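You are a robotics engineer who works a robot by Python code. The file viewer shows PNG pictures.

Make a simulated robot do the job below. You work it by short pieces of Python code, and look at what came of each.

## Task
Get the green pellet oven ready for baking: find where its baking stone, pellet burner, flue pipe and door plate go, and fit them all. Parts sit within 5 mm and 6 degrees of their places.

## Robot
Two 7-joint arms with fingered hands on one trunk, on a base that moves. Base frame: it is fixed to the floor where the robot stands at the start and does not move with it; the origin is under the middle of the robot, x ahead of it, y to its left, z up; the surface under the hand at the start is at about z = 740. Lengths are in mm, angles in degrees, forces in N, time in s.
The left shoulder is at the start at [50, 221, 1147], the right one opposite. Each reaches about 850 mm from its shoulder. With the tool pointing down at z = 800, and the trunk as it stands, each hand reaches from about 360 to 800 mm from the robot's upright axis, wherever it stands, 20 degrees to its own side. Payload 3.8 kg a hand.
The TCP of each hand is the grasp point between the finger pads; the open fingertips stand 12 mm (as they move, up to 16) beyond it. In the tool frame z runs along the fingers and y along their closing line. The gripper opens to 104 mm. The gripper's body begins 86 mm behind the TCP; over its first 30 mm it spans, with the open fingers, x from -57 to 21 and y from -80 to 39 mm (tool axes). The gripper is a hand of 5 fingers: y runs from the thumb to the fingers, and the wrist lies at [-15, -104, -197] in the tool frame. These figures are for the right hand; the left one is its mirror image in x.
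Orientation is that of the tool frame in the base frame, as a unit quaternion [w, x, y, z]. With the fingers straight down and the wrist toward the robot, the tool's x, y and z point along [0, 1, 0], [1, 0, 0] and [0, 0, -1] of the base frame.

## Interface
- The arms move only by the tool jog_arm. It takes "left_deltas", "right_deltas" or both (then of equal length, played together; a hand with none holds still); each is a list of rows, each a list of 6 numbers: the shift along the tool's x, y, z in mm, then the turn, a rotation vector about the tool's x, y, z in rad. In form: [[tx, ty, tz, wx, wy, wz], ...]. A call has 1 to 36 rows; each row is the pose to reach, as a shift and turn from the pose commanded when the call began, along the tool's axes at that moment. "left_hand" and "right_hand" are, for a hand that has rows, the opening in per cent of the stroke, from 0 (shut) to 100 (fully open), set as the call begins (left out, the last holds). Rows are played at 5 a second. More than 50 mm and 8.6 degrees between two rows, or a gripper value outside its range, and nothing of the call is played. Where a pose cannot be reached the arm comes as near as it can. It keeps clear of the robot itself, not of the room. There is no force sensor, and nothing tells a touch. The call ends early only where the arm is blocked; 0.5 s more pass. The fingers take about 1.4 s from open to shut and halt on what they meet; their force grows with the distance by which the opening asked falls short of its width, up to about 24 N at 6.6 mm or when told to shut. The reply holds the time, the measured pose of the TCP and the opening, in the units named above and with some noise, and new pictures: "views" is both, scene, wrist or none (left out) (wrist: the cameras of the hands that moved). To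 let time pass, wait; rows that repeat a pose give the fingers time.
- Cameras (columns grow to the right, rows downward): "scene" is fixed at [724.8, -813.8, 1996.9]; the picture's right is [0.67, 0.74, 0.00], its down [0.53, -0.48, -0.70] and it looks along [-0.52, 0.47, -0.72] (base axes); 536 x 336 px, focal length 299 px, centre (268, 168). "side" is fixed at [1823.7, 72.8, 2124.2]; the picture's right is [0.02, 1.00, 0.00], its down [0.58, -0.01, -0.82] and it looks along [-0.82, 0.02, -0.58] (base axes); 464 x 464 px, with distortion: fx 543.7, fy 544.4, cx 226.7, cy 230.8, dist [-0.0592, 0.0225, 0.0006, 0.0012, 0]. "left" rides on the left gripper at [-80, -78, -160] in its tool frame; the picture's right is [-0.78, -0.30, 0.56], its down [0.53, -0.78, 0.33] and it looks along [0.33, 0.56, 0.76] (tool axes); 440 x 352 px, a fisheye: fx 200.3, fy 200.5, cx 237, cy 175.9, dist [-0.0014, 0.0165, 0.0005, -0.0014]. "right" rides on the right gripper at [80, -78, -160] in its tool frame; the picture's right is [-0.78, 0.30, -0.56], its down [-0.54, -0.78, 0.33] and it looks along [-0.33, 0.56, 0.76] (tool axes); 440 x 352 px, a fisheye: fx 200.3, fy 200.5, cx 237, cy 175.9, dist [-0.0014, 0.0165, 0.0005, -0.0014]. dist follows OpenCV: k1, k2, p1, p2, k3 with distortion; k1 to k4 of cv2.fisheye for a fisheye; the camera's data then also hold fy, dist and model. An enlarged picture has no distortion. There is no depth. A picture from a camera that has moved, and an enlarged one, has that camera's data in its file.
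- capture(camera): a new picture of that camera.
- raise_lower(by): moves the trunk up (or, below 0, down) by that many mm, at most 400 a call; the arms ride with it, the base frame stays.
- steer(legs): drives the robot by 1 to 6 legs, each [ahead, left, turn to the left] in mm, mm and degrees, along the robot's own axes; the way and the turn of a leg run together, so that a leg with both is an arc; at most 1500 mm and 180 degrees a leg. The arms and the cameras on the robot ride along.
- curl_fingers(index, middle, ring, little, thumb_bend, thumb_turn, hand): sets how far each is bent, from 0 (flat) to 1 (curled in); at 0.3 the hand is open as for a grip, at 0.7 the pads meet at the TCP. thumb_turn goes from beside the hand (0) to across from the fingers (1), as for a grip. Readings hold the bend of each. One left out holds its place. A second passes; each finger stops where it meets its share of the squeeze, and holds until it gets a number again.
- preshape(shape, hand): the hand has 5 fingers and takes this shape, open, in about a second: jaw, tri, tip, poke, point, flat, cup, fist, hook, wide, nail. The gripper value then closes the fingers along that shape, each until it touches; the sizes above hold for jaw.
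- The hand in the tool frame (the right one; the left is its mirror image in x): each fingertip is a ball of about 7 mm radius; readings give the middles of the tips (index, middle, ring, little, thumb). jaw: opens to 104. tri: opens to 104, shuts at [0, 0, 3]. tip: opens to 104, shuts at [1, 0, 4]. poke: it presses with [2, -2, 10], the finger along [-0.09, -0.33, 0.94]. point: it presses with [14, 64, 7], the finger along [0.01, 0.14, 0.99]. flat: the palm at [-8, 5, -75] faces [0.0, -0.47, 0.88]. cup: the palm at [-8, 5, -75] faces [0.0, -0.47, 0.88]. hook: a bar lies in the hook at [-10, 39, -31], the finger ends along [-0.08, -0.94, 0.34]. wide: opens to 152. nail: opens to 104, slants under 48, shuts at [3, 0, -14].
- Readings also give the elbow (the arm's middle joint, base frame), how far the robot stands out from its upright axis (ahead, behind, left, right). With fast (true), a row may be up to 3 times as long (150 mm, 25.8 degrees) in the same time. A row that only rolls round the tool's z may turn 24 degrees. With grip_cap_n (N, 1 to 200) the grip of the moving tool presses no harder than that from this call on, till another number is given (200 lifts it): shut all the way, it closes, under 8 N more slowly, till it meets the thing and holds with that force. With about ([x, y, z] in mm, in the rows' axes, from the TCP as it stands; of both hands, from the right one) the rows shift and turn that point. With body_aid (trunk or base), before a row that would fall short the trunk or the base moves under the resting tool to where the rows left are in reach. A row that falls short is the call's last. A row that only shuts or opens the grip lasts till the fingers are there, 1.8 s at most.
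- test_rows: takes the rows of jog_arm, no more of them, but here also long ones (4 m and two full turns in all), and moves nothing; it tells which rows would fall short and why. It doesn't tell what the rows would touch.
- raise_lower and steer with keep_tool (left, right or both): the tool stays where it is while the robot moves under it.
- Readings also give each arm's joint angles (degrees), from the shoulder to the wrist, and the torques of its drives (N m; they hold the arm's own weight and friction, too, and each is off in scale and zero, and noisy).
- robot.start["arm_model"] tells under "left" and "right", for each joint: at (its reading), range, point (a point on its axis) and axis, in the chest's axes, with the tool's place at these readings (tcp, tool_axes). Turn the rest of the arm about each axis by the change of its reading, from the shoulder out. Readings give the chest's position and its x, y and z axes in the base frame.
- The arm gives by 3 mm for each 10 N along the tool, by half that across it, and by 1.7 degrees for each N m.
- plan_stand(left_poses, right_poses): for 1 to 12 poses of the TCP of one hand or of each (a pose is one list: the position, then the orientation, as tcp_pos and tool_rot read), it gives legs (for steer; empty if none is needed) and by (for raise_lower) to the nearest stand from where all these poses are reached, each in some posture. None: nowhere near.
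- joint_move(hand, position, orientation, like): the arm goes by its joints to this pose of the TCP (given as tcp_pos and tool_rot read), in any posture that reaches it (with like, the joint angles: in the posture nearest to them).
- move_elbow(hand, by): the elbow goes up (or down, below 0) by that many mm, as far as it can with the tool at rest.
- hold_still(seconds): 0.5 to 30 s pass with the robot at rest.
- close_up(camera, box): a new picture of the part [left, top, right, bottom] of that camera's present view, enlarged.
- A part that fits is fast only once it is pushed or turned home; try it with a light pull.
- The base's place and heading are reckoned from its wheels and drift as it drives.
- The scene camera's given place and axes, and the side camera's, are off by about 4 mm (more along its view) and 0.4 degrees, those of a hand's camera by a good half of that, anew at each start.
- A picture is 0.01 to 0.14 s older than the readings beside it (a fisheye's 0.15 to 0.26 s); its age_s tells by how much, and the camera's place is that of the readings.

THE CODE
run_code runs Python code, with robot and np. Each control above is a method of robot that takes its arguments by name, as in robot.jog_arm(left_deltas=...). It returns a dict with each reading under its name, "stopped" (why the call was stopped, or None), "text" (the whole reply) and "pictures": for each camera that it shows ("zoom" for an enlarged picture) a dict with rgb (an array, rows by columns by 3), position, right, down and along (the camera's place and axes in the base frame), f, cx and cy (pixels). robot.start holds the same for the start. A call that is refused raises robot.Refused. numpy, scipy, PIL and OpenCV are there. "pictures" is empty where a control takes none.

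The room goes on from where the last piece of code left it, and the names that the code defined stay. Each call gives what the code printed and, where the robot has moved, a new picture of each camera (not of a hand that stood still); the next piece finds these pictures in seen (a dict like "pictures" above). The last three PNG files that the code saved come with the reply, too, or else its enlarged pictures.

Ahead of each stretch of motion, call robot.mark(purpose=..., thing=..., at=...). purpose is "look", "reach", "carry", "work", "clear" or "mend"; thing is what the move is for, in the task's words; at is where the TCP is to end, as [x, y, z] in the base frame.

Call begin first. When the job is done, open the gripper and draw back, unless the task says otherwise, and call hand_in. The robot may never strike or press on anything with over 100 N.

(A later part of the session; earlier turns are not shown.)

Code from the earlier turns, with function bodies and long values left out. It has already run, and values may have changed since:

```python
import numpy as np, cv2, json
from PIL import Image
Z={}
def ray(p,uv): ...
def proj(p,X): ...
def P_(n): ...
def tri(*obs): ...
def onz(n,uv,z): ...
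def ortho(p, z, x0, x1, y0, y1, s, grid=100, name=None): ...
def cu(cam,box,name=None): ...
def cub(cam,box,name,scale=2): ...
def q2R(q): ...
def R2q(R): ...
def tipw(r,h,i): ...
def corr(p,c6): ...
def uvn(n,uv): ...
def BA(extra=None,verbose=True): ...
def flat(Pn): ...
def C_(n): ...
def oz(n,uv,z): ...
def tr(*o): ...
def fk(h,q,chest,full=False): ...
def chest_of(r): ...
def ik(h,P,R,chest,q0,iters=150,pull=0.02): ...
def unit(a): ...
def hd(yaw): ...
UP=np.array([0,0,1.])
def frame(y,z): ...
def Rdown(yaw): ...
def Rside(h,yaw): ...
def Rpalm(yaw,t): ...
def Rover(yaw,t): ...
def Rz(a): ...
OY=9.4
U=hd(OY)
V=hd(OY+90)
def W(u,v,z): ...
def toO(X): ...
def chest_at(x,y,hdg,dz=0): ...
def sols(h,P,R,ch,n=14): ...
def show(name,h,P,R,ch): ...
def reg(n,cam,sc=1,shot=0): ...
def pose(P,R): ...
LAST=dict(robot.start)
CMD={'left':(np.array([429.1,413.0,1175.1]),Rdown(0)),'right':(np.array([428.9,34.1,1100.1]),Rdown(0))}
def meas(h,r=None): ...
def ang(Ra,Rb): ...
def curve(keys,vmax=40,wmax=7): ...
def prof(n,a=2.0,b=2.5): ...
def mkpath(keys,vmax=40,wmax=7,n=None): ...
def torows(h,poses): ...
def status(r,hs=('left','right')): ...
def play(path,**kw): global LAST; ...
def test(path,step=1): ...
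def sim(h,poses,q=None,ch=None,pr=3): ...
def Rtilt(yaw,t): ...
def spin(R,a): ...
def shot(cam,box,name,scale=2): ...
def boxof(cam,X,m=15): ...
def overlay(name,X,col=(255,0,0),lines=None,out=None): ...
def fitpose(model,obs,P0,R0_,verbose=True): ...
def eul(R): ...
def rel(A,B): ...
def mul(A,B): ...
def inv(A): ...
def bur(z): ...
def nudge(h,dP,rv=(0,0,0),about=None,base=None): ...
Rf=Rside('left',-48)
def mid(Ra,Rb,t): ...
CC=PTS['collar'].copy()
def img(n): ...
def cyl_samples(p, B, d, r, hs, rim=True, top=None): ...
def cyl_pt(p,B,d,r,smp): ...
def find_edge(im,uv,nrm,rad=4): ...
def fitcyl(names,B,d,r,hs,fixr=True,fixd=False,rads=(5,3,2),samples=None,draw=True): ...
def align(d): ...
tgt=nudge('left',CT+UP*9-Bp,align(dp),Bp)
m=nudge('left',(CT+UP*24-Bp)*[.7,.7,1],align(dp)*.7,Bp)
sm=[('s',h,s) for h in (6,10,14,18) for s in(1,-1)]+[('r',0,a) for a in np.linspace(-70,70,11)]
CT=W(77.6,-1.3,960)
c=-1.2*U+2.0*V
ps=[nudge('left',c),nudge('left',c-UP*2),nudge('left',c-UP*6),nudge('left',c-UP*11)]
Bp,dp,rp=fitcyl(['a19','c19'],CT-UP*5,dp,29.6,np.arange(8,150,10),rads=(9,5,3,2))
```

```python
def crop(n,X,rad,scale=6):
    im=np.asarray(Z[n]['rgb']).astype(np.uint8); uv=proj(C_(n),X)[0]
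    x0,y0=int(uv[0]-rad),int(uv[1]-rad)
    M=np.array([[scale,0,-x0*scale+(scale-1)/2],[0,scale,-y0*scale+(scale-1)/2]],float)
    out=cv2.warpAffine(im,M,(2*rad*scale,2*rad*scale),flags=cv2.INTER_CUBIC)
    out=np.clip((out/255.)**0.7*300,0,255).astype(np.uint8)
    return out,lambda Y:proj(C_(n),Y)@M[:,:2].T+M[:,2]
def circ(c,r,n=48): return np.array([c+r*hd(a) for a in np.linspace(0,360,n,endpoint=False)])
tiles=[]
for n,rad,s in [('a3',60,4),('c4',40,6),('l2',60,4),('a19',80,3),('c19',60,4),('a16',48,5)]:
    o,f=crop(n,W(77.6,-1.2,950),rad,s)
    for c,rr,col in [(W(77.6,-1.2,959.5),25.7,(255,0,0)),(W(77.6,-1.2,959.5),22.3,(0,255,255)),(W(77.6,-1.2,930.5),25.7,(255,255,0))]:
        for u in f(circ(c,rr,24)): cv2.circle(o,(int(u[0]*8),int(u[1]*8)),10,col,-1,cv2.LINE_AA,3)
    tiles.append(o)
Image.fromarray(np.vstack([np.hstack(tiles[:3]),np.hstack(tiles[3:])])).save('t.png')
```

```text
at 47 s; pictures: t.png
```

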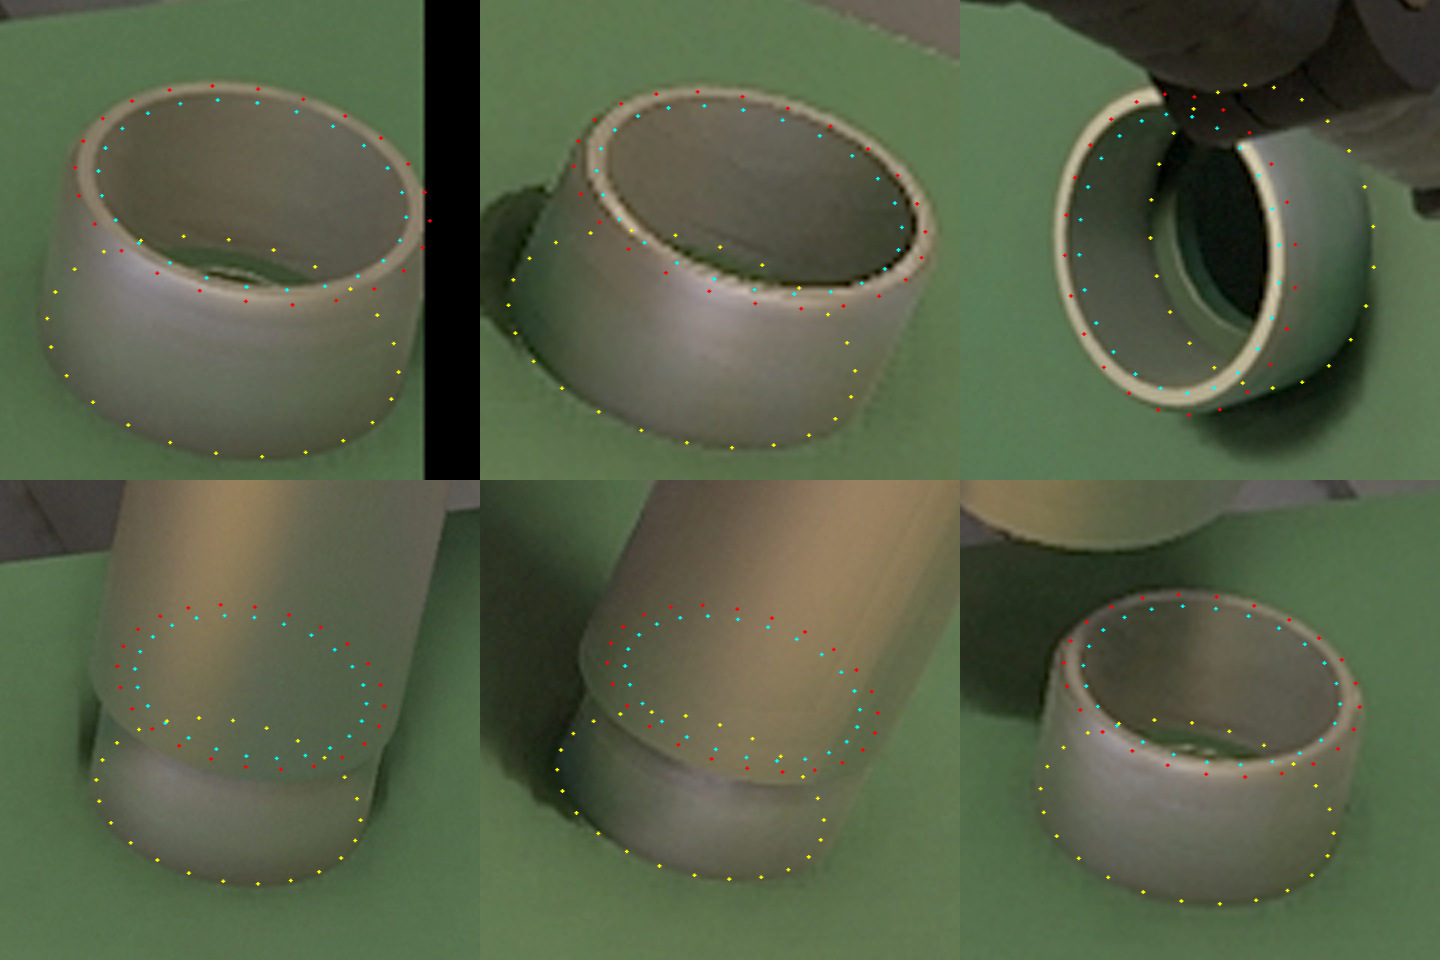

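```python
robot.mark(purpose='work',thing='flue pipe',at=[float(x) for x in CMD['left'][0]-UP*22])
b0=nudge('left',UP*5.5+1.3*U+0.9*V)
foot=CT.copy()
ps=[b0]
for dz,tw in [(1,1.5),(3,3),(5,4.5),(8,6),(11,7.5)]:
    ps.append(nudge('left',-UP*dz,(0,0,tw),foot,base=b0))
r=play({'left':ps})
SH=14
shot('side',[335,215,405,295],'a20')
shot('scene',[400,108,460,160],'c20')
Bp,dp,rp=fitcyl(['a20','c20'],CT-UP*7,dp,29.6,np.arange(8,150,10),rads=(11,5,3,2))
```

```text
t 49.0 stopped None base [-0.4, -0.9, 0.0] chest [10.8, -0.0, 1153.4]
left [ 426.4  582.5 1207.1] err [1.72 0.21 1.41] 0.32 open 16.5 q [9.4, 32.7, 62.2, 117.3, 63.1, -56.4, 73.0] elbow [68.4, 402.5, 919.4]
   bend [0.67, 0.73, 0.69, 0.62, 0.58, 1.0] tips [[-4.9, 12.7, 3.0], [10.1, 1.1, -1.1], [28.0, 10.2, -2.1], [42.7, 19.4, -12.6], [0.0, -18.8, 1.8]] tq [5.96, 13.44, 2.89, 6.37, 0.61, 1.96, 0.04]
n 88 rms 0.28 B [ 78.03  -1.28 947.56] tilt u,v [-0.2   1.81] r 29.6
at 49 s; pictures: scene, left, side, a20.png, c20.png
```

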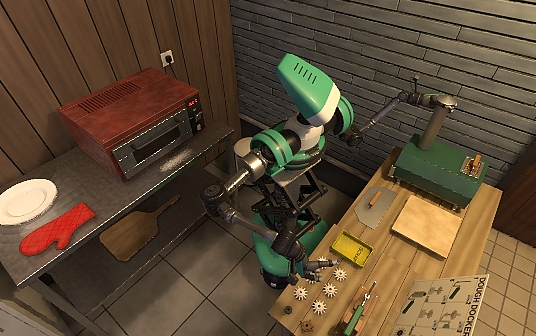

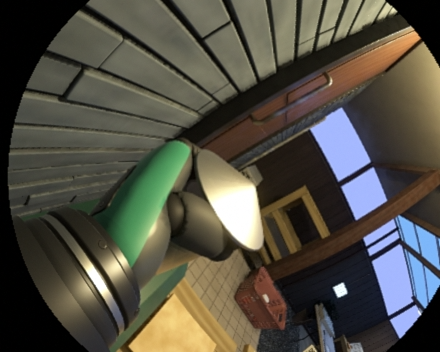

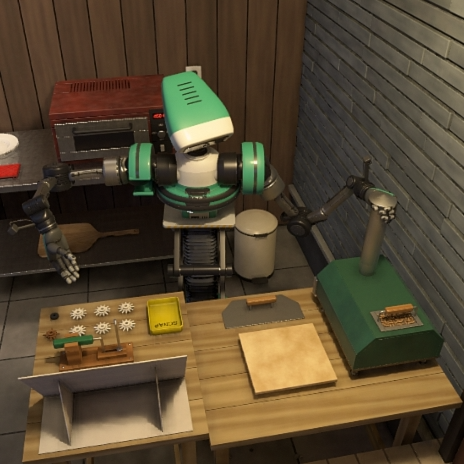

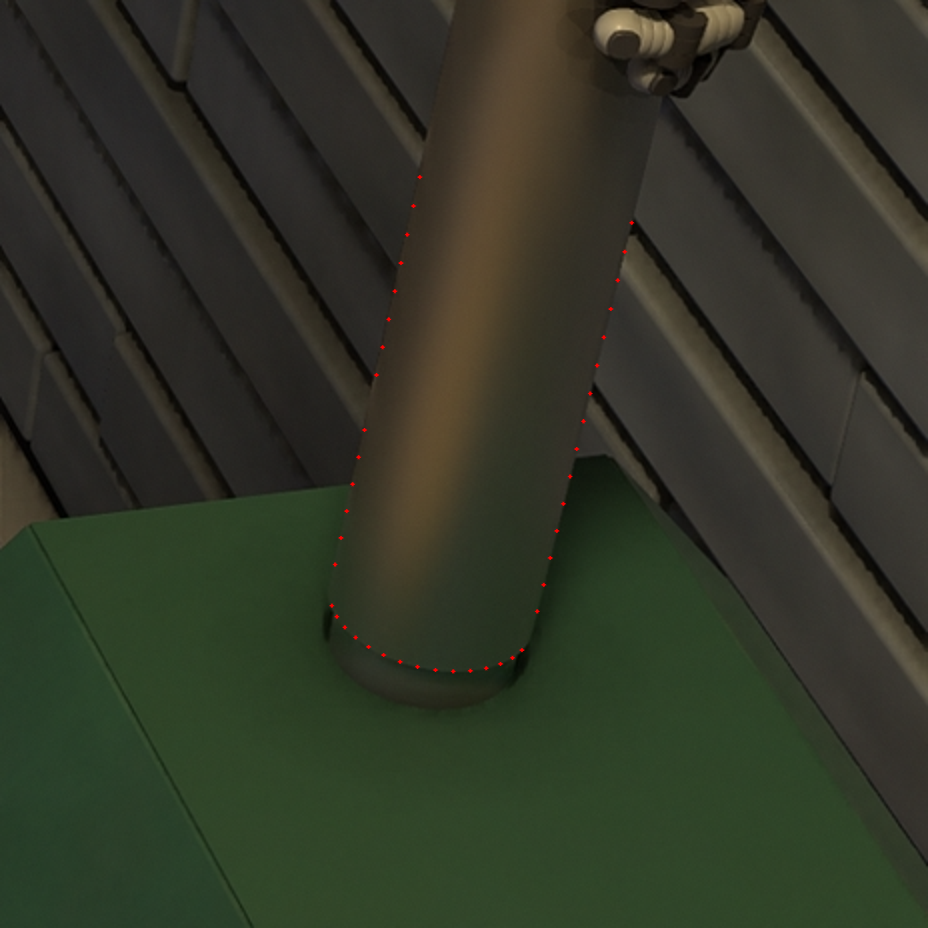

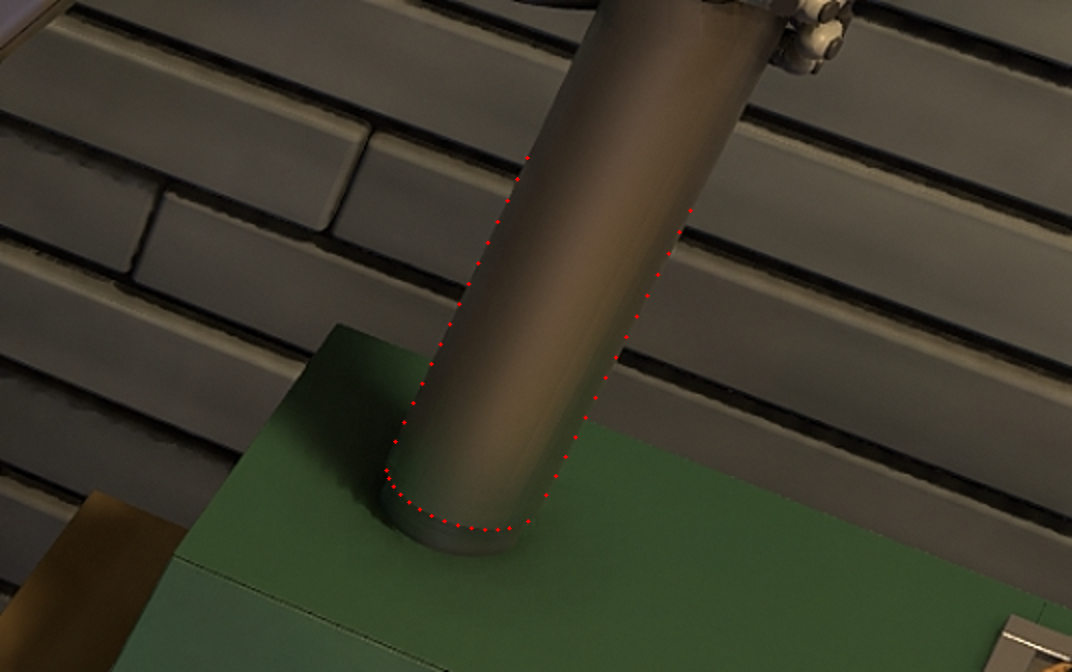

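```python
al=align(dp)
ps=[nudge('left',-UP*dz,al*k,Bp) for dz,k in [(2,.5),(6,1),(11,1),(15,1),(18,1),(20,1)]]
r=play({'left':ps})
SH=15
shot('side',[325,165,430,285],'a21')
shot('scene',[395,75,480,160],'c21')
Bp,dp,rp=fitcyl(['a21','c21'],W(78,-1.3,931),UP,29.6,np.arange(8,170,10),rads=(6,4,3,2))
```

```text
t 50.5 stopped None base [-0.4, -0.9, 0.0] chest [9.3, 0.0, 1152.6]
left [ 427.9  571.4 1189.4] err [ 1.01 -3.    4.21] 0.52 open 16.1 q [7.8, 29.5, 61.5, 119.3, 62.4, -54.4, 70.0] elbow [64.6, 389.0, 909.2]
   bend [0.67, 0.73, 0.69, 0.63, 0.59, 1.0] tips [[-5.9, 13.2, 2.8], [10.1, 1.1, -1.1], [27.6, 11.1, -2.5], [41.1, 20.4, -12.8], [-1.1, -19.1, 2.3]] tq [2.75, 10.17, 1.75, 3.78, 0.3, 0.06, -0.08]
n 98 rms 0.42 B [ 78.97  -1.59 931.39] tilt u,v [-0.41 -0.4 ] r 29.6
at 50 s; pictures: scene, left, side, a21.png, c21.png
```

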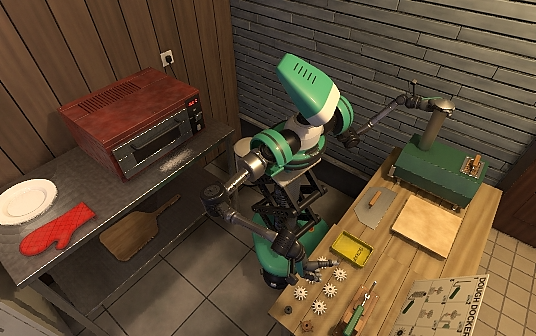

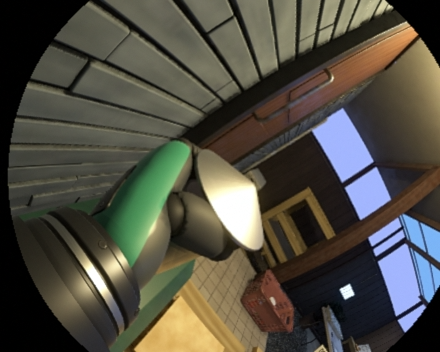

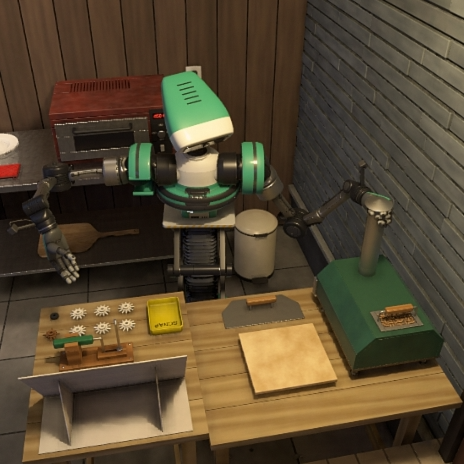

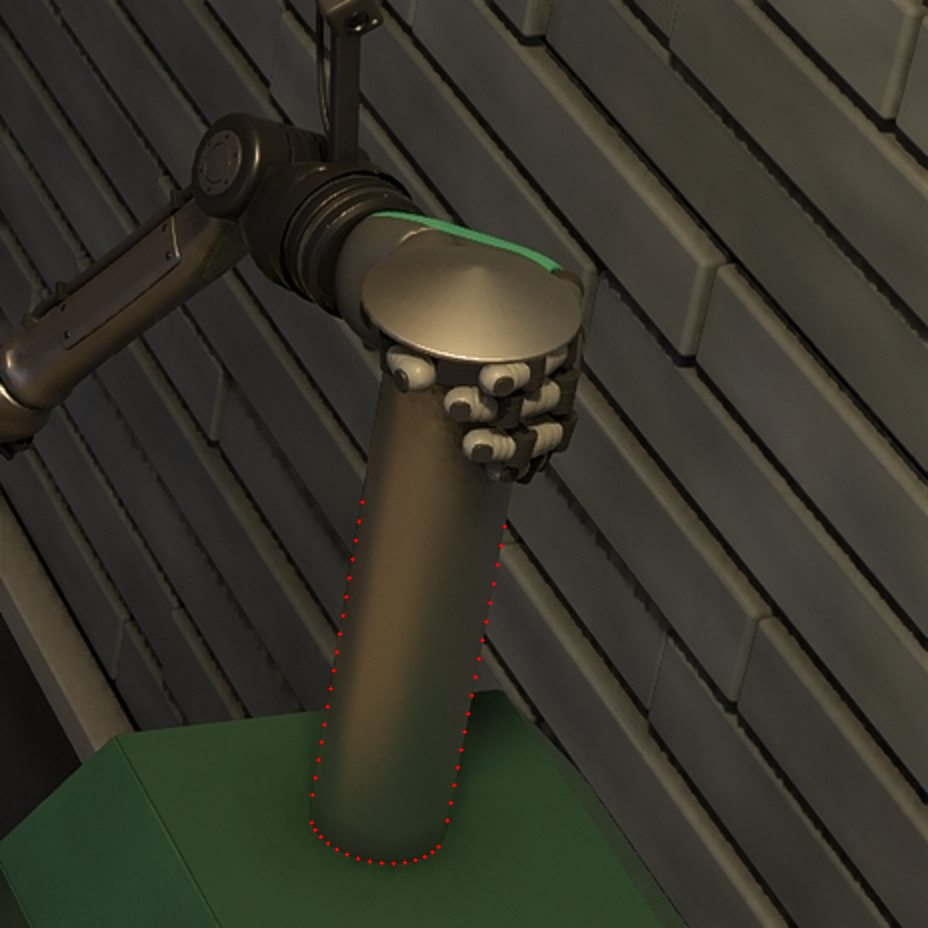

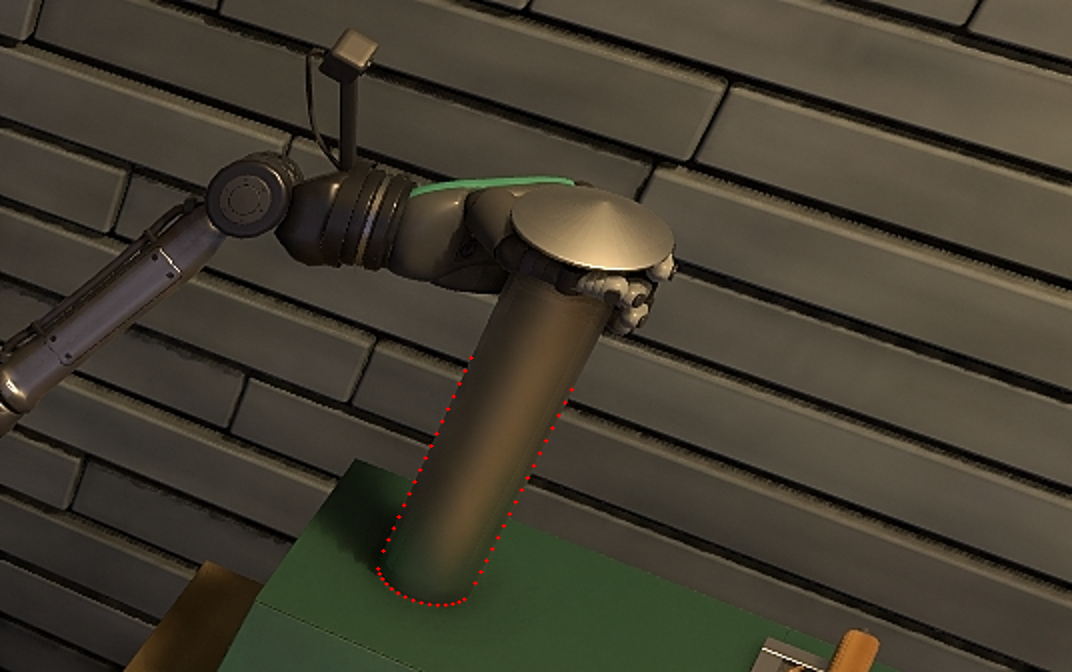

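```python
def intool(n,uv,P,R,x):
    o,d=ray(C_(n),uvn(n,uv)); o=R.T@(o-P); d=R.T@d; return o+d*(x-o[0])/d[0]
P1=np.array([707,149.4,955.7]); P2=np.array([762.2,90,954.3])
print('open')
for k,uv,x in [('iMCP',(618,300),-6),('iPIP',(574,371),-14),('iDIP',(548,420),-13),('itip',(532,462),-6),('mPIP',(620,427),3),('mDIP',(570,474),4),('mtip',(527,497),11),('tCMC',(548,212),0),('tMCP',(437,248),0),('tIP',(360,266),-8),('back',(650,300),0),('flange',(565,150),15)]:
    print(k,intool('a13',uv,P1,Rf,x))
print('0.58')
for k,uv,x in [('iMCP',(476,408),-6),('iPIP',(409,476),-14),('iDIP',(348,510),-13),('itip',(305,530),-6),('mPIP',(428,534),3),('mDIP',(353,555),4),('mtip',(305,562),11)]:
    print(k,intool('a14',uv,P2,Rf,x))
print('thumb .51')
for k,uv,x in [('tCMC',(492,228),0),('tMCP',(477,300),0),('tIP',(494,352),-8),('ttip',(522,400),0)]:
    print(k,intool('c14',uv,P2,Rf,x))
P3=np.array([627.8,617.7,977.1]); R3=R0b=None
```

```text
open
iMCP [ -6.    22.2  -84.08]
iPIP [-14.    41.68 -38.59]
iDIP [-13.    51.71 -14.15]
itip [-6.   57.87  0.39]
mPIP [  3.    62.66 -42.79]
mDIP [  4.    65.51 -12.61]
mtip [11.   58.22  2.54]
tCMC [   0.    -34.29 -103.85]
tMCP [  0.   -50.08 -57.13]
tIP [ -8.   -57.85 -22.24]
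back [  0.    26.79 -97.78]
flange [  15.    -65.24 -146.76]
0.58
iMCP [ -6.    22.41 -85.67]
iPIP [-14.    34.64 -38.09]
iDIP [-13.    30.59 -10.91]
itip [-6.   22.31  2.81]
mPIP [  3.    48.71 -34.53]
mDIP [ 4.   36.53 -8.01]
mtip [11.   22.5   2.88]
thumb .51
tCMC [   0.    -17.57 -105.32]
tMCP [  0.   -38.64 -57.85]
tIP [ -8.   -43.34 -21.34]
ttip [  0.   -32.63   0.79]
at 50 s; pictures: none, as the robot has not moved
```

```python
TH=25; TIPY=31
def stone_pose(u,v,z,yaw=0): return W(u,v,z),Rz(OY+yaw)   # top-centre of the stone
ST=9.5
def grip_rel(h,a,b,yaw,th=TH,tipy=TIPY):
    R=Rpalm(yaw,th); tip=np.array([-6 if h=='left' else 6,tipy,3.5])
    return np.array([a,b,-ST-7])-R@tip,R
GL=grip_rel('left',-102,110,0); GR=grip_rel('right',75,-109,90)
keysS=[stone_pose(265,-331,777),stone_pose(250,-331,850),stone_pose(20,-320,860),stone_pose(-150,-150,850),stone_pose(-160,0,820),stone_pose(-100,0,812)]
def dense(keys,n):
    L,c=curve(keys); return [c(t) for t in np.linspace(0,1,n)]
def belly(h,q,ch,bx):
    P,R,pts,_=fk(h,q,ch,True); seg=[pts[3]+(pts[5]-pts[3])*t for t in np.linspace(0,1,6)]+[pts[6],P]
    return min(np.linalg.norm((s-bx)[:2]) for s in seg)
def run(h,poses,q,ch,bx,pr=False):
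    Q=[];bad=0;bl=1e9
    for P,R in poses:
        q,e,a=ik(h,P,R,ch,q,60); Q.append(q); bad=max(bad,e+3*a); bl=min(bl,belly(h,q,ch,bx))
        if pr: print('   ',toO(P).round(0),q.round(0),toO(fk(h,q,ch,True)[2][3]).round(0))
    Q=np.array(Q); return Q,bad,bl
SP=dense(keysS,12)
for bx,by,hg,dz in [(0,0,30,-100),(0,0,40,-100),(0,0,50,-100),(0,0,40,0),(30,-40,40,-100),(0,0,40,-170),(-20,60,40,-100)]:
    ch=chest_at(bx,by,hg,dz); b=np.array([bx,by,0])
    QL,e1,b1=run('left',[mul(s,GL) for s in SP]+[mul(stone_pose(120,0,812),GL)],[80,50,-70,100,-110,70,10],ch,b)
    QR,e2,b2=run('right',[mul(s,GR) for s in SP],[71,86,-49,96,-69,79,-40],ch,b)
    print(bx,by,hg,dz); print('  L',QL.min(0).round(0),QL.max(0).round(0),round(e1),round(b1)); print('  R',QR.min(0).round(0),QR.max(0).round(0),round(e2),round(b2))
ch=chest_at(0,0,40,-100); b=np.zeros(3)
run('left',[mul(s,GL) for s in SP]+[mul(stone_pose(120,0,812),GL)],[80,50,-70,100,-110,70,10],ch,b,True)
_=run('right',[mul(s,GR) for s in SP],[71,86,-49,96,-69,79,-40],ch,b,True)
```

```text
0 0 30 -100
  L [  79.   33.  -92.   84. -123.   54.  -34.] [ 94. 137. -75. 143. -74.  78.  53.] 230 357
  R [  78.   -3.  -87.   25. -110.   64.  -70.] [ 89.  57. -62. 128. -88.  82.  25.] 0 334
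0 0 40 -100
  L [  78.   17.  -81.   73. -121.   54.  -30.] [ 90. 117. -76. 143. -74.  76.  50.] 109 355
  R [  72.    9.  -84.   52. -114.   66.  -58.] [ 87.  74. -59. 136. -84.  81.  31.] 0 334
0 0 50 -100
  L [  79.    1.  -83.   58. -119.   59.  -27.] [ 91.  97. -76. 143. -79.  75.  45.] 14 336
  R [  65.   22.  -80.   66. -118.   61.  -55.] [ 83.  94. -56. 143. -78.  80.  35.] 10 334
0 0 40 0
  L [  61.   14.  -94.   66. -132.   34.  -35.] [ 82. 111. -73. 143. -74.  66.  53.] 58 336
  R [  60.    9.  -87.   39. -128.   58.  -69.] [ 76.  72. -61. 133. -86.  71.  28.] 0 334
30 -40 40 -100
  L [  76.   25.  -79.   66. -119.   53.  -40.] [ 87. 120. -72. 143. -68.  75.  41.] 76 380
  R [  75.   -0.  -86.   58. -114.   64.  -51.] [ 89.  66. -60. 133. -88.  79.  34.] 0 333
0 0 40 -170
  L [  86.   17.  -77.   73. -116.   66.  -27.] [102. 116. -69. 143. -73.  82.  49.] 72 342
  R [  81.    9.  -84.   55. -103.   69.  -54.] [ 97.  72. -58. 134. -80.  88.  32.] 0 334
-20 60 40 -100
  L [  82.    9.  -89.   76. -123.   54.  -18.] [ 98. 118. -81. 143. -82.  79.  63.] 213 310
  R [  68.   21.  -81.   52. -116.   64.  -65.] [ 83.  89. -58. 143. -78.  83.  29.] 0 323
    [ 173. -227.  790.] [  81.   17.  -80.   78. -121.   67.   32.] [-263. -108.  969.]
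    [ 162. -227.  859.] [  88.   19.  -79.   83. -115.   73.   33.] [-266.  -94. 1004.]
    [  94. -226.  870.] [  89.   31.  -80.  102. -114.   75.   41.] [-311.  -56. 1011.]
    [  24. -224.  872.] [  90.   43.  -81.  119. -114.   76.   47.] [-361.  -28. 1017.]
    [ -47. -219.  873.] [  90.   55.  -81.  134. -113.   76.   50.] [-421.  -10. 1024.]
    [-114. -201.  873.] [  90.   71.  -81.  143. -111.   73.   47.] [-503.   -6. 1034.]
    [-169. -158.  871.] [  86.   94.  -78.  143. -104.   65.   32.] [-612.  -40. 1051.]
    [-214. -104.  868.] [ 82. 111. -76. 143. -93.  57.  12.] [-680.  -92. 1075.]
    [-243.  -41.  863.] [ 82. 117. -78. 142. -85.  55.  -6.] [-699. -115. 1083.]
    [-251.   28.  852.] [ 81. 114. -80. 129. -79.  54. -19.] [-690. -104. 1080.]
    [-253.   96.  836.] [ 80. 108. -81. 114. -74.  55. -30.] [-668.  -81. 1071.]
    [-192.  104.  825.] [ 78.  96. -79. 107. -80.  55. -23.] [-623.  -46. 1054.]
    [ 28. 104. 825.] [ 84.  54. -76.  73. -92.  63. -14.] [-420.  -12. 1007.]
    [ 334. -430.  790.] [ 75.  44. -59.  52. -88.  76. -58.] [  32. -727.  972.]
    [ 323. -430.  859.] [ 81.  48. -60.  60. -87.  81. -52.] [  34. -744.  997.]
    [ 255. -429.  870.] [ 76.  59. -60.  84. -85.  78. -39.] [  15. -800.  998.]
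    [ 185. -427.  872.] [ 74.  68. -60. 103. -84.  74. -28.] [  -4. -838. 1005.]
    [ 115. -422.  873.] [ 72.  74. -61. 119. -86.  70. -17.] [ -20. -861. 1013.]
    [  47. -404.  873.] [ 72.  74. -62. 131. -91.  69.  -4.] [ -20. -861. 1013.]
    [  -8. -361.  871.] [  74.   64.  -65.  136. -100.   72.   11.] [   5. -820.  996.]
    [ -53. -307.  868.] [  78.   49.  -71.  134. -108.   76.   23.] [  30. -750.  982.]
    [ -82. -244.  863.] [  82.   34.  -76.  126. -113.   77.   30.] [  39. -673.  981.]
    [ -90. -175.  852.] [  85.   21.  -81.  112. -114.   74.   31.] [  31. -607.  986.]
    [ -92. -107.  836.] [  86.    9.  -84.   96. -114.   70.   27.] [  10. -549.  991.]
    [-31. -99. 825.] [  87.   11.  -84.   87. -109.   66.   17.] [  14. -557.  992.]
at 50 s; pictures: none, as the robot has not moved
```

```python
keysS=[stone_pose(265,-331,777),stone_pose(255,-333,850),stone_pose(130,-290,945),stone_pose(-70,-190,962),stone_pose(-150,-70,955),stone_pose(-168,0,890),stone_pose(-160,0,820),stone_pose(-100,0,812)]
SP=dense(keysS,16)
for bx,by,hg,dz in [(0,0,35,0),(0,0,40,0),(0,0,45,0),(0,0,50,0),(0,0,55,0),(0,0,45,-60)]:
    ch=chest_at(bx,by,hg,dz); b=np.array([bx,by,0])
    QL,e1,b1=run('left',[mul(s,GL) for s in SP]+[mul(stone_pose(120,0,812),GL)],[80,50,-70,100,-110,70,10],ch,b)
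    QR,e2,b2=run('right',[mul(s,GR) for s in SP],[71,86,-49,96,-69,79,-40],ch,b)
    print(bx,by,hg,dz); print('  L',QL.min(0).round(0),QL.max(0).round(0),round(e1),round(b1)); print('  R',QR.min(0).round(0),QR.max(0).round(0),round(e2),round(b2))
ch=chest_at(0,0,45,0); b=np.zeros(3)
run('left',[mul(s,GL) for s in SP]+[mul(stone_pose(120,0,812),GL)],[80,50,-70,100,-110,70,10],ch,b,True)
_=run('right',[mul(s,GR) for s in SP],[71,86,-49,96,-69,79,-40],ch,b,True)
# door
DH=W(22,-351.5,783)
dk=[(DH,Rdown(OY)),(DH+UP*120,Rdown(OY))]
for q0 in ([80,50,-70,100,-110,70,150],[60,40,-30,90,70,-70,0]):
    print('door'); run('left',dk,q0,ch,b,True)
print('door end'); _=run('left',[(W(-45,0,960),Rpalm(OY,0)),(W(-45,0,880),Rpalm(OY,0))],[80,50,-70,100,-110,70,10],ch,b,True)
```

```text
0 0 35 0
  L [  72.   22.  -96.   73. -128.   37.  -38.] [ 89. 121. -74. 143. -72.  72.  42.] 14 410
  R [  76.    1.  -97.   19. -116.   53.  -78.] [ 91.  52. -61. 119. -87.  75.  27.] 0 361
0 0 40 0
  L [  73.   14.  -93.   66. -126.   39.  -35.] [ 90. 112. -78. 141. -75.  71.  40.] 0 410
  R [  70.    7.  -96.   39. -118.   54.  -69.] [ 89.  61. -61. 124. -86.  74.  30.] 0 366
0 0 45 0
  L [  73.    6.  -89.   59. -125.   42.  -33.] [ 91. 103. -79. 137. -77.  71.  38.] 0 388
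  R [  65.   14.  -95.   49. -121.   54.  -65.] [ 87.  70. -61. 128. -83.  76.  33.] 0 367
0 0 50 0
  L [  73.   -3.  -86.   50. -123.   45.  -32.] [ 92.  93. -79. 133. -80.  70.  35.] 0 362
  R [  61.   20.  -93.   56. -124.   55.  -63.] [ 85.  79. -59. 132. -79.  78.  35.] 0 367
0 0 55 0
  L [  74.  -12.  -86.   38. -120.   48.  -32.] [ 93.  84. -79. 129. -81.  69.  33.] 0 332
  R [  56.   27.  -91.   62. -126.   56.  -63.] [ 82.  89. -56. 136. -73.  80.  37.] 0 367
0 0 45 -60
  L [  78.    8.  -85.   64. -122.   51.  -30.] [ 97. 102. -73. 135. -76.  77.  36.] 0 402
  R [  68.   14.  -93.   57. -114.   58.  -59.] [ 97.  69. -59. 127. -83.  79.  33.] 0 367
    [ 173. -227.  790.] [  74.    6.  -85.   62. -125.   55.   26.] [-272. -149. 1029.]
    [ 167. -229.  846.] [  80.    9.  -85.   70. -121.   61.   30.] [-274. -128. 1058.]
    [ 143. -223.  896.] [  85.   15.  -85.   81. -118.   65.   33.] [-290. -101. 1084.]
    [ 101. -209.  931.] [  88.   25.  -85.   94. -115.   69.   36.] [-323.  -68. 1103.]
    [  53. -192.  954.] [  90.   35.  -84.  106. -112.   71.   38.] [-366.  -41. 1116.]
    [   1. -171.  964.] [  91.   45.  -83.  117. -110.   71.   38.] [-418.  -22. 1123.]
    [ -50. -149.  969.] [  91.   57.  -82.  126. -108.   70.   35.] [-477.  -12. 1128.]
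    [-101. -125.  973.] [  90.   70.  -81.  133. -104.   68.   29.] [-540.  -16. 1134.]
    [-149.  -95.  975.] [ 89.  83. -80. 137. -99.  65.  20.] [-604.  -34. 1142.]
    [-190.  -57.  974.] [ 88.  94. -79. 137. -93.  62.   8.] [-654.  -61. 1151.]
    [-222.  -10.  972.] [ 86. 101. -79. 131. -86.  61.  -5.] [-680.  -81. 1158.]
    [-245.   41.  966.] [ 85. 103. -79. 123. -80.  60. -17.] [-688.  -88. 1160.]
    [-257.   87.  936.] [ 82. 101. -82. 113. -78.  57. -27.] [-680.  -81. 1158.]
    [-259.  104.  884.] [ 78.  97. -86. 108. -77.  50. -32.] [-668.  -71. 1152.]
    [-248.  104.  831.] [ 73.  92. -89. 103. -79.  42. -33.] [-647.  -57. 1140.]
    [-192.  104.  825.] [ 73.  83. -86.  98. -84.  44. -26.] [-608.  -37. 1120.]
    [ 28. 104. 825.] [ 80.  41. -83.  59. -89.  52. -22.] [-404.  -34. 1075.]
    [ 334. -430.  790.] [ 65.  48. -61.  49. -83.  65. -65.] [  36. -715. 1042.]
    [ 328. -432.  846.] [ 68.  54. -61.  59. -83.  69. -58.] [  37. -742. 1063.]
    [ 304. -427.  896.] [ 70.  60. -61.  71. -83.  71. -50.] [  33. -768. 1081.]
    [ 263. -412.  931.] [ 72.  65. -61.  85. -84.  71. -40.] [  26. -790. 1094.]
    [ 214. -395.  954.] [ 73.  68. -61.  98. -85.  71. -29.] [  21. -805. 1103.]
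    [ 162. -375.  964.] [ 73.  70. -62. 108. -88.  70. -19.] [  18. -810. 1107.]
    [ 111. -353.  969.] [ 74.  69. -63. 117. -92.  70.  -9.] [  21. -805. 1106.]
    [  60. -328.  973.] [ 76.  65. -65. 124. -96.  71.   3.] [  29. -788. 1103.]
    [  12. -298.  975.] [  78.   58.  -68.  128. -102.   73.   13.] [  41. -754. 1097.]
    [ -29. -260.  974.] [  81.   48.  -72.  127. -107.   75.   23.] [  52. -704. 1093.]
    [ -60. -213.  972.] [  84.   37.  -76.  122. -110.   76.   29.] [  54. -645. 1094.]
    [ -84. -162.  966.] [  87.   26.  -80.  113. -112.   75.   32.] [  46. -589. 1099.]
    [ -96. -116.  936.] [  87.   17.  -85.  103. -115.   70.   33.] [  31. -548. 1094.]
    [-98. -99. 884.] [  85.   14.  -90.   97. -118.   64.   33.] [  20. -534. 1079.]
    [-87. -99. 831.] [  81.   14.  -95.   93. -121.   58.   31.] [  16. -536. 1061.]
    [-31. -99. 825.] [  82.   17.  -94.   87. -115.   54.   21.] [  23. -550. 1064.]
door
    [  22. -351.  783.] [  17.   -8.  -39.  104. -163.   77.  171.] [-400. -313.  868.]
    [  22. -351.  903.] [  29.  -12.  -39.  111. -163.   96.  171.] [-345. -298.  892.]
door
    [  22. -351.  783.] [ 46.  12. -66. 101.  19. -73.  36.] [-359. -166.  925.]
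    [  22. -351.  903.] [ 57.  10. -61. 108.  30. -88.  37.] [-319. -149.  968.]
door end
    [-45.   0. 960.] [  64.   73.  -66.  113. -106.   33.    5.] [-570.  -27. 1095.]
    [-45.   0. 880.] [  57.   69.  -70.  108. -114.   24.    6.] [-560.  -30. 1070.]
at 50 s; pictures: none, as the robot has not moved
```

```python
SH=16
shot('right',[270,60,420,260],'r7')
shot('scene',[240,215,360,325],'c22')
print(LAST['stands out'])
cub_=Image.open('l6.png')
for n,uv in [('w5',(763,305)),('w4',(296,785))]: print(n,oz(n,uv,780),oz(n,uv,800))
print(tr(('w5',(763,305)),('w4',(296,785))))
print('vertex',oz('w5',(470,640),10),oz('w5',(447,617),100),oz('w5',(388,548),100),oz('w5',(335,315),100),oz('w5',(540,592),100))
print('leg',[oz('l5',(815,48),z) for z in (0,200,400,600)],[oz('l6',(835,190),z) for z in (0,200,400,600)])
```

```text
[547.0, 331.0, 644.0, 568.0]
w5 [328.57 -44.33 780.  ] [335.09 -57.   800.  ]
w4 [315.09 -56.7  780.  ] [337.5  -54.75 800.  ]
(array([334.08, -55.05, 796.94]), array([0.01, 0.01]))
vertex [ 150.53 -234.63   10.  ] [ 136.48 -262.48  100.  ] [  19.59 -257.83  100.  ] [-296.92  -83.2   100.  ] [ 191.55 -154.3   100.  ]
leg [array([ 487.78, -465.68,    0.  ]), array([ 483.21, -350.21,  200.  ]), array([ 478.63, -234.74,  400.  ]), array([ 474.06, -119.27,  600.  ])] [array([ 481.07, -508.6 ,    0.  ]), array([ 477.57, -380.15,  200.  ]), array([ 474.08, -251.69,  400.  ]), array([ 470.58, -123.24,  600.  ])]
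at 50 s; pictures: r7.png, c22.png
```

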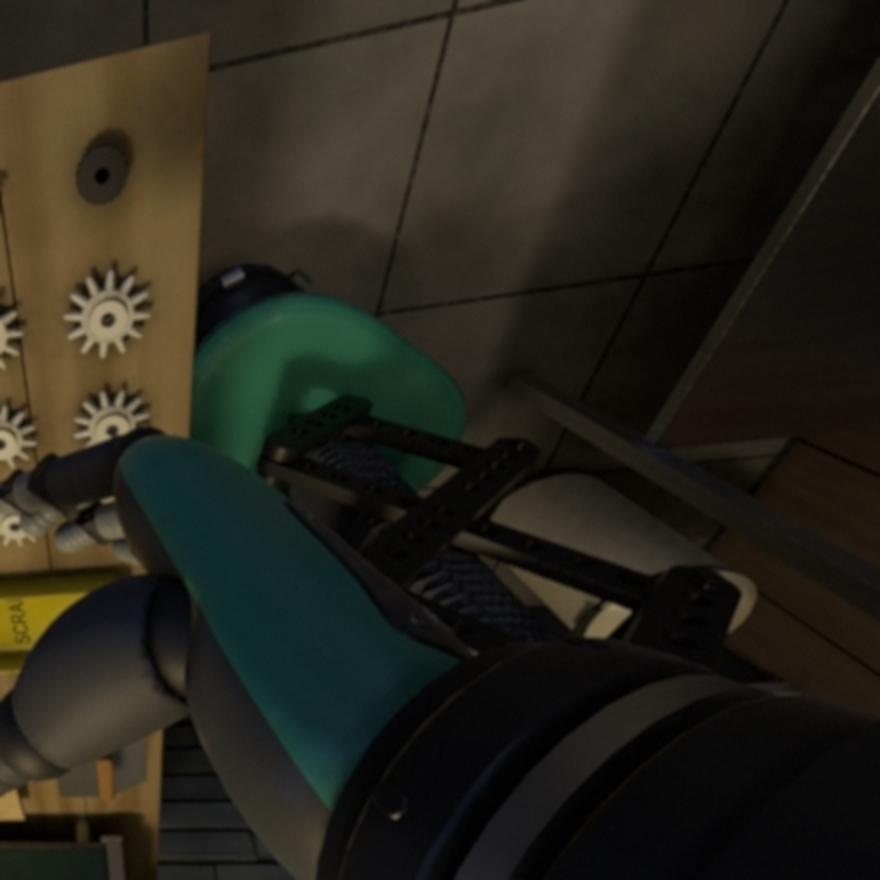

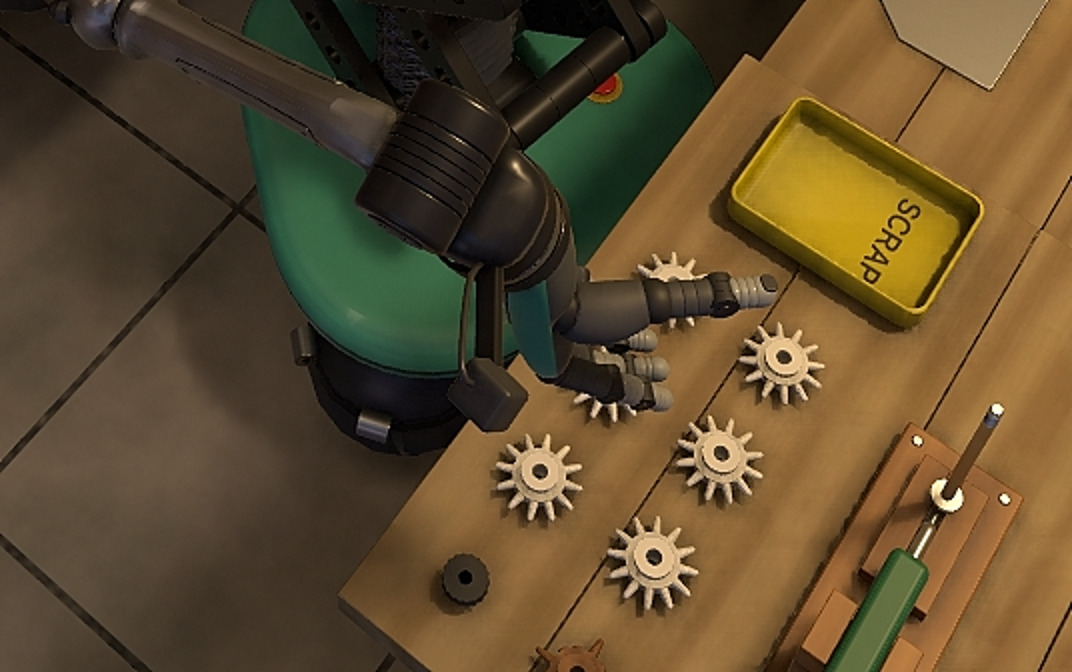

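```python
for o in [(('w3',(90,80)),('c14',(864,592)),('l12',(641,333))),(('w3',(77,190)),('l12',(329,706))),(('l12',(828,628)),('l13',(847,645)))]:
    X,e=tr(*o); print(toO(X),e)
print(toO(oz('l12',(329,706),797)))
P0_,R0_=CMD['left']; print(P0_,R0_)
# left waiting pose in the present (heading 0) frame = pre-grasp turned back by 45 deg
HG=45
SL=mul(stone_pose(265,-331,777),GL)
wait_w=(SL[0]-U*75+UP*150,Rpalm(OY,TH)); wait_l=(Rz(-HG)@wait_w[0],Rz(-HG)@wait_w[1]); print(wait_l[0])
chn=chest_of(LAST)
qw,e,a=ik('left',*wait_l,chn,[80,20,-85,80,-120,60,30]); print(qw,e,a)
ret=(P0_-R0_[:,2]*105-UP*15,R0_)
qr,e,a=ik('left',*ret,chn,LAST['left_joint angles']); print(qr,e,a,ret[0])
for t in np.linspace(0,1,11):
    q=qr+(qw-qr)*t; P,R,pts,_=fk('left',q,chn,True); print(q.round(0),P.round(0),'wrist',pts[5].round(0),'elbow',pts[3].round(0),'z',R[:,2],'flue dist',np.linalg.norm((P-CC)[:2]).round(0))
```

```text
[ 463.35 -664.82 1064.75] [0.69 0.69 0.55]
[ 312.23 -666.04  801.8 ] [0.72 0.72]
[  449.3  -1056.71  1063.  ] [1.04 1.04]
[ 314.93 -672.56  797.  ]
[ 426.89  574.4  1185.19] [[ 0.09  0.38  0.92]
 [-0.02  0.92 -0.38]
 [-1.    0.02  0.09]]
[573.98 -57.59 940.07]
[  87.97   23.42  -83.27   95.8  -115.84   71.06   38.3 ] 0.0025932064710628092 0.00033152221018262256
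[  0.98  25.37  79.03 116.4   80.26 -62.02  56.58] 0.0001231145418663763 1.3171766181484771e-05 [ 330.39  614.61 1160.4 ]
[  1.  25.  79. 116.  80. -62.  57.] [ 330.  615. 1160.] wrist [ 111.  593. 1125.] elbow [ 24. 372. 897.] z [ 0.92 -0.38  0.09] flue dist 67.0
[ 10.  25.  63. 114.  61. -49.  55.] [ 421.  618. 1154.] wrist [ 205.  573. 1115.] elbow [ 70. 369. 895.] z [ 0.96 -0.27  0.05] flue dist 46.0
[ 18.  25.  47. 112.  41. -35.  53.] [ 503.  585. 1178.] wrist [ 294.  530. 1120.] elbow [115. 364. 900.] z [ 0.98 -0.17  0.02] flue dist 113.0
[ 27.  25.  30. 110.  21. -22.  51.] [ 569.  511. 1230.] wrist [ 369.  467. 1138.] elbow [157. 357. 911.] z [ 0.99 -0.12  0.05] flue dist 193.0
[ 36.  25.  14. 108.   2.  -9.  49.] [ 607.  394. 1292.] wrist [ 425.  389. 1162.] elbow [196. 349. 929.] z [ 0.98 -0.13  0.15] flue dist 289.0
[ 44.  24.  -2. 106. -18.   5.  47.] [ 611.  241. 1337.] wrist [ 460.  304. 1185.] elbow [231. 341. 951.] z [ 0.93 -0.23  0.27] flue dist 408.0
[ 53.  24. -18. 104. -37.  18.  46.] [ 585.   77. 1333.] wrist [ 475.  218. 1199.] elbow [260. 332. 977.] z [ 0.84 -0.42  0.33] flue dist 544.0
[ 62.  24. -35. 102. -57.  31.  44.] [ 545.  -63. 1266.] wrist [ 475.  139. 1200.] elbow [ 284.  325. 1006.] z [ 0.72 -0.64  0.26] flue dist 666.0
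[ 71.  24. -51. 100. -77.  44.  42.] [ 519. -140. 1148.] wrist [ 467.   74. 1185.] elbow [ 303.  318. 1037.] z [ 0.63 -0.77  0.05] flue dist 736.0
[ 79.  24. -67.  98. -96.  58.  40.] [ 529. -135. 1021.] wrist [ 459.   29. 1156.] elbow [ 316.  313. 1069.] z [ 0.63 -0.74 -0.23] flue dist 733.0
[  88.   23.  -83.   96. -116.   71.   38.] [574. -58. 940.] wrist [ 456.    9. 1118.] elbow [ 325.  310. 1102.] z [ 0.74 -0.53 -0.42] flue dist 668.0
at 50 s; pictures: none, as the robot has not moved
```

```python
zt=unit(R0_[:,2]*[1,1,0]); yt=np.cross(UP,zt)
rel0=P0_+UP*0
Rv=mid(Rside('left',-30),wait_l[1],0.35)
keysR=[(P0_-zt*60-UP*8,R0_),(P0_-zt*125-yt*35-UP*20,R0_),(np.array([300,450,1130.]),mid(R0_,Rv,.4)),(np.array([440,290,1090.]),Rv)]
path=mkpath({'left':keysR}); print(len(path['left'])); test(path)
qv=sim('left',path['left'],pr=2)
tips=np.array([[-6,59,3],[11,59,4],[28,60,0],[0,-60,2],[0,-50,-57],[0,22,-85],[-80,-78,-160]])
print([int(min(np.linalg.norm((P+R@t-CC)[:2]) for t in tips)) for P,R in path['left']])
wait_l=(wait_l[0]+UP*30,wait_l[1]); qw,e,a=ik('left',*wait_l,chn,qw)
for t in np.linspace(0,1,9):
    q=qv+(qw-qv)*t; P,R,pts,_=fk('left',q,chn,True); print(q.round(0),P.round(0),'wrist',pts[5].round(0),'elbow',pts[3].round(0))
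```

```text
15
left hand would fall short: row 8, 9, 10, 11, 12, 13, 14, 15 (row 8: joint 4 at its end (1 is at the shoulder); short by 36.0 mm and 4.0 degrees; the last pose is in reach with the trunk moved by 150.0 mm; with body_aid the robot looks for a place from which the rows are in reach)
left fingertips at the last pose, as now bent (base frame): [[450.0, 301.0, 1089.0], [437.0, 287.0, 1082.0], [433.0, 289.0, 1062.0], [422.0, 296.0, 1048.0], [437.0, 274.0, 1100.0]]
0 [ 417.  581. 1184.] [  7.  29.  63. 118.  65. -55.  68.] [ 57. 387. 906.] 
2 [ 351.  597. 1175.] [  2.  26.  75. 120.  76. -61.  62.] [ 31. 375. 898.] 
4 [ 298.  569. 1157.] [ -2.  18.  84. 128.  82. -66.  61.] [  3. 340. 883.] 
6 [ 299.  493. 1140.] [-10.  10.  83. 143.  78. -67.  74.] [-34. 299. 877.] ('SHORT', 2, 0)
7 [ 300.  455. 1131.] [-14.   5.  82. 143.  77. -68.  79.] [-55. 275. 878.] ('SHORT', 59, 8)
8 [ 307.  418. 1122.] [-19.  -2.  79. 143.  74. -67.  83.] [-78. 238. 883.] ('SHORT', 122, 16)
9 [ 325.  384. 1114.] [-31. -11.  72. 143.  70. -60.  87.] [-126.  195.  913.] ('SHORT', 204, 26)
10 [ 351.  356. 1106.] [-62. -22.  63. 143.  77. -41.  84.] [-210.  136. 1039.] ('SHORT', 339, 37)
11 [ 380.  330. 1100.] [-65. -22.  62. 143.  72. -41.  89.] [-215.  136. 1052.] ('SHORT', 384, 40)
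12 [ 411.  308. 1094.] [-65. -22.  35. 143.  42. -47.  98.] [-209.  127. 1043.] ('SHORT', 440, 47)
13 [ 432.  295. 1091.] [-65. -17.  -4. 143.   5. -58. 101.] [-210.  136. 1038.] ('SHORT', 502, 53)
14 [ 440.  290. 1090.] [-65. -20.   6. 143.  14. -60. 100.] [-206.  125. 1039.] ('SHORT', 505, 56)
[52, 51, 66, 80, 74, 64, 75, 99, 127, 153, 178, 204, 225, 235, 239]
[-65. -20.   6. 143.  14. -60. 100.] [152. 177. 691.] wrist [ 71. 228. 893.] elbow [-206.  125. 1039.]
[-45. -14.  -5. 137.  -2. -44.  93.] [322. 135. 742.] wrist [161. 178. 891.] elbow [-160.  146.  956.]
[-26.  -9. -17. 131. -17. -27.  85.] [446.  64. 865.] wrist [238. 123. 920.] elbow [-87. 167. 893.]
[ -6.  -4. -28. 125. -33. -11.  77.] [ 484.  -33. 1013.] wrist [290.  68. 966.] elbow [  3. 189. 859.]
[ 13.   2. -39. 120. -49.   6.  69.] [ 437. -140. 1113.] wrist [ 320.   20. 1010.] elbow [ 99. 212. 858.]
[ 33.   7. -50. 114. -65.  23.  62.] [ 365. -224. 1116.] wrist [ 342.  -14. 1043.] elbow [190. 236. 891.]
[ 53.  13. -61. 108. -81.  39.  54.] [ 349. -250. 1035.] wrist [ 368.  -30. 1067.] elbow [263. 260. 951.]
[ 72.  18. -72. 102. -96.  56.  46.] [ 432. -194.  955.] wrist [ 408.  -23. 1097.] elbow [ 310.  285. 1031.]
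[  92.   23.  -83.   96. -112.   73.   38.] [574. -58. 970.] wrist [ 456.    9. 1148.] elbow [ 327.  310. 1121.]
at 50 s; pictures: scene, side
```

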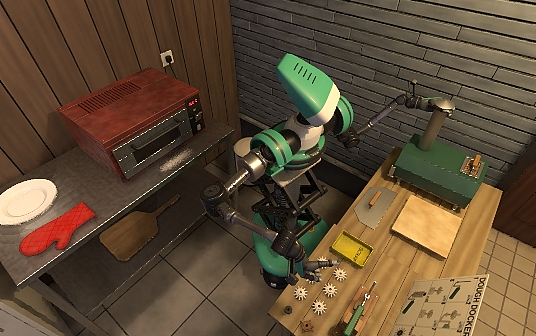

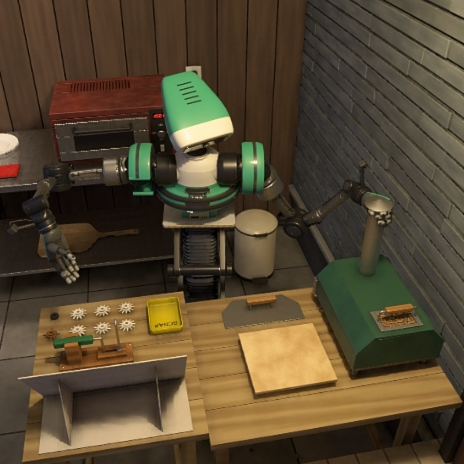

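```python
HP=np.array([[-6,59,3,8],[11,65,-13,9],[11,63,-43,10],[0,24,-85,14],[0,-60,2,8],[0,-58,-22,11],[0,-50,-57,13],[0,-34,-104,18],[15,0,-105,25],[15,-65,-147,42],[-80,-78,-160,22],[15,-104,-197,50]],float)
def clr(P,R): return min(np.linalg.norm((P+R@t[:3]-CC)[:2])-t[3]-29.5 for t in HP)
Rv=mid(Rside('left',-55),wait_l[1],0.3)
keysR=[(P0_-zt*55-UP*10,R0_),(P0_-zt*118-yt*22-UP*22,Rz(-12)@R0_),(np.array([325,490,1140.]),Rz(-38)@R0_),(np.array([470,320,1100.]),Rv)]
path=mkpath({'left':keysR}); print(len(path['left'])); test(path)
qv=sim('left',path['left'],pr=2)
print([int(clr(P,R)) for P,R in path['left']])
qw,e,a=ik('left',*wait_l,chn,[88,23,-83,96,-116,71,38])
for t in np.linspace(0,1,9):
    q=qv+(qw-qv)*t; P,R,pts,_=fk('left',q,chn,True); print(q.round(0),P.round(0),'wrist',pts[5].round(0),'elbow',pts[3].round(0),int(clr(P,R)))
```

```text
16
every row is in reach
left fingertips at the last pose, as now bent (base frame): [[484.0, 328.0, 1100.0], [468.0, 318.0, 1091.0], [466.0, 320.0, 1071.0], [459.0, 330.0, 1056.0], [461.0, 306.0, 1110.0]]
0 [ 417.  580. 1183.] [  7.  29.  63. 118.  65. -55.  68.] [ 57. 386. 905.] 
2 [ 350.  598. 1171.] [  2.  27.  76. 118.  79. -62.  59.] [ 30. 378. 900.] 
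4 [ 310.  596. 1160.] [  0.  30.  82. 107.  97. -74.  48.] [ 20. 394. 912.] 
6 [ 315.  551. 1150.] [ -0.  31.  79. 105. 107. -80.  44.] [ 21. 395. 913.] 
8 [ 329.  476. 1137.] [ -2.  26.  73. 114. 111. -81.  46.] [ 13. 374. 900.] 
10 [ 370.  411. 1122.] [ -6.  23.  64. 126. 101. -72.  57.] [ -3. 358. 893.] 
12 [ 424.  358. 1109.] [ -9.  27.  52. 136.  81. -63.  81.] [ -9. 375. 904.] 
14 [ 464.  324. 1101.] [ -6.  35.  40. 140.  61. -64. 106.] [ 17. 403. 919.] 
15 [ 470.  320. 1100.] [ -4.  35.  38. 140.  58. -66. 110.] [ 24. 405. 920.] 
[10, 15, 29, 38, 33, 11, -10, -5, 9, 36, 54, 73, 94, 118, 130, 134]
[ -4.  35.  38. 140.  58. -66. 110.] [ 470.  320. 1100.] wrist [ 262.  388. 1147.] elbow [ 24. 405. 920.] 134
[  8.  34.  23. 134.  36. -48. 101.] [ 529.  309. 1153.] wrist [ 312.  359. 1139.] elbow [ 76. 394. 912.] 157
[ 20.  32.   8. 129.  15. -31.  92.] [ 561.  257. 1214.] wrist [ 358.  314. 1140.] elbow [128. 381. 915.] 192
[ 32.  31.  -7. 123.  -6. -14.  83.] [ 562.  164. 1266.] wrist [ 395.  256. 1149.] elbow [178. 368. 929.] 249
[ 44.  29. -23. 118. -27.   4.  74.] [ 532.   42. 1283.] wrist [ 419.  191. 1161.] elbow [223. 355. 953.] 315
[ 56.  28. -38. 112. -48.  21.  65.] [ 491.  -76. 1241.] wrist [ 432.  127. 1168.] elbow [262. 342. 986.] 380
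[ 68.  26. -53. 107. -70.  38.  56.] [ 470. -149. 1142.] wrist [ 437.   71. 1168.] elbow [ 293.  330. 1026.] 436
[ 80.  25. -68. 102. -91.  56.  47.] [ 498. -143. 1029.] wrist [ 443.   29. 1160.] elbow [ 314.  319. 1072.] 478
[  92.   23.  -83.   96. -112.   73.   38.] [574. -58. 970.] wrist [ 456.    9. 1148.] elbow [ 327.  310. 1121.] 478
at 50 s; pictures: scene, side
```

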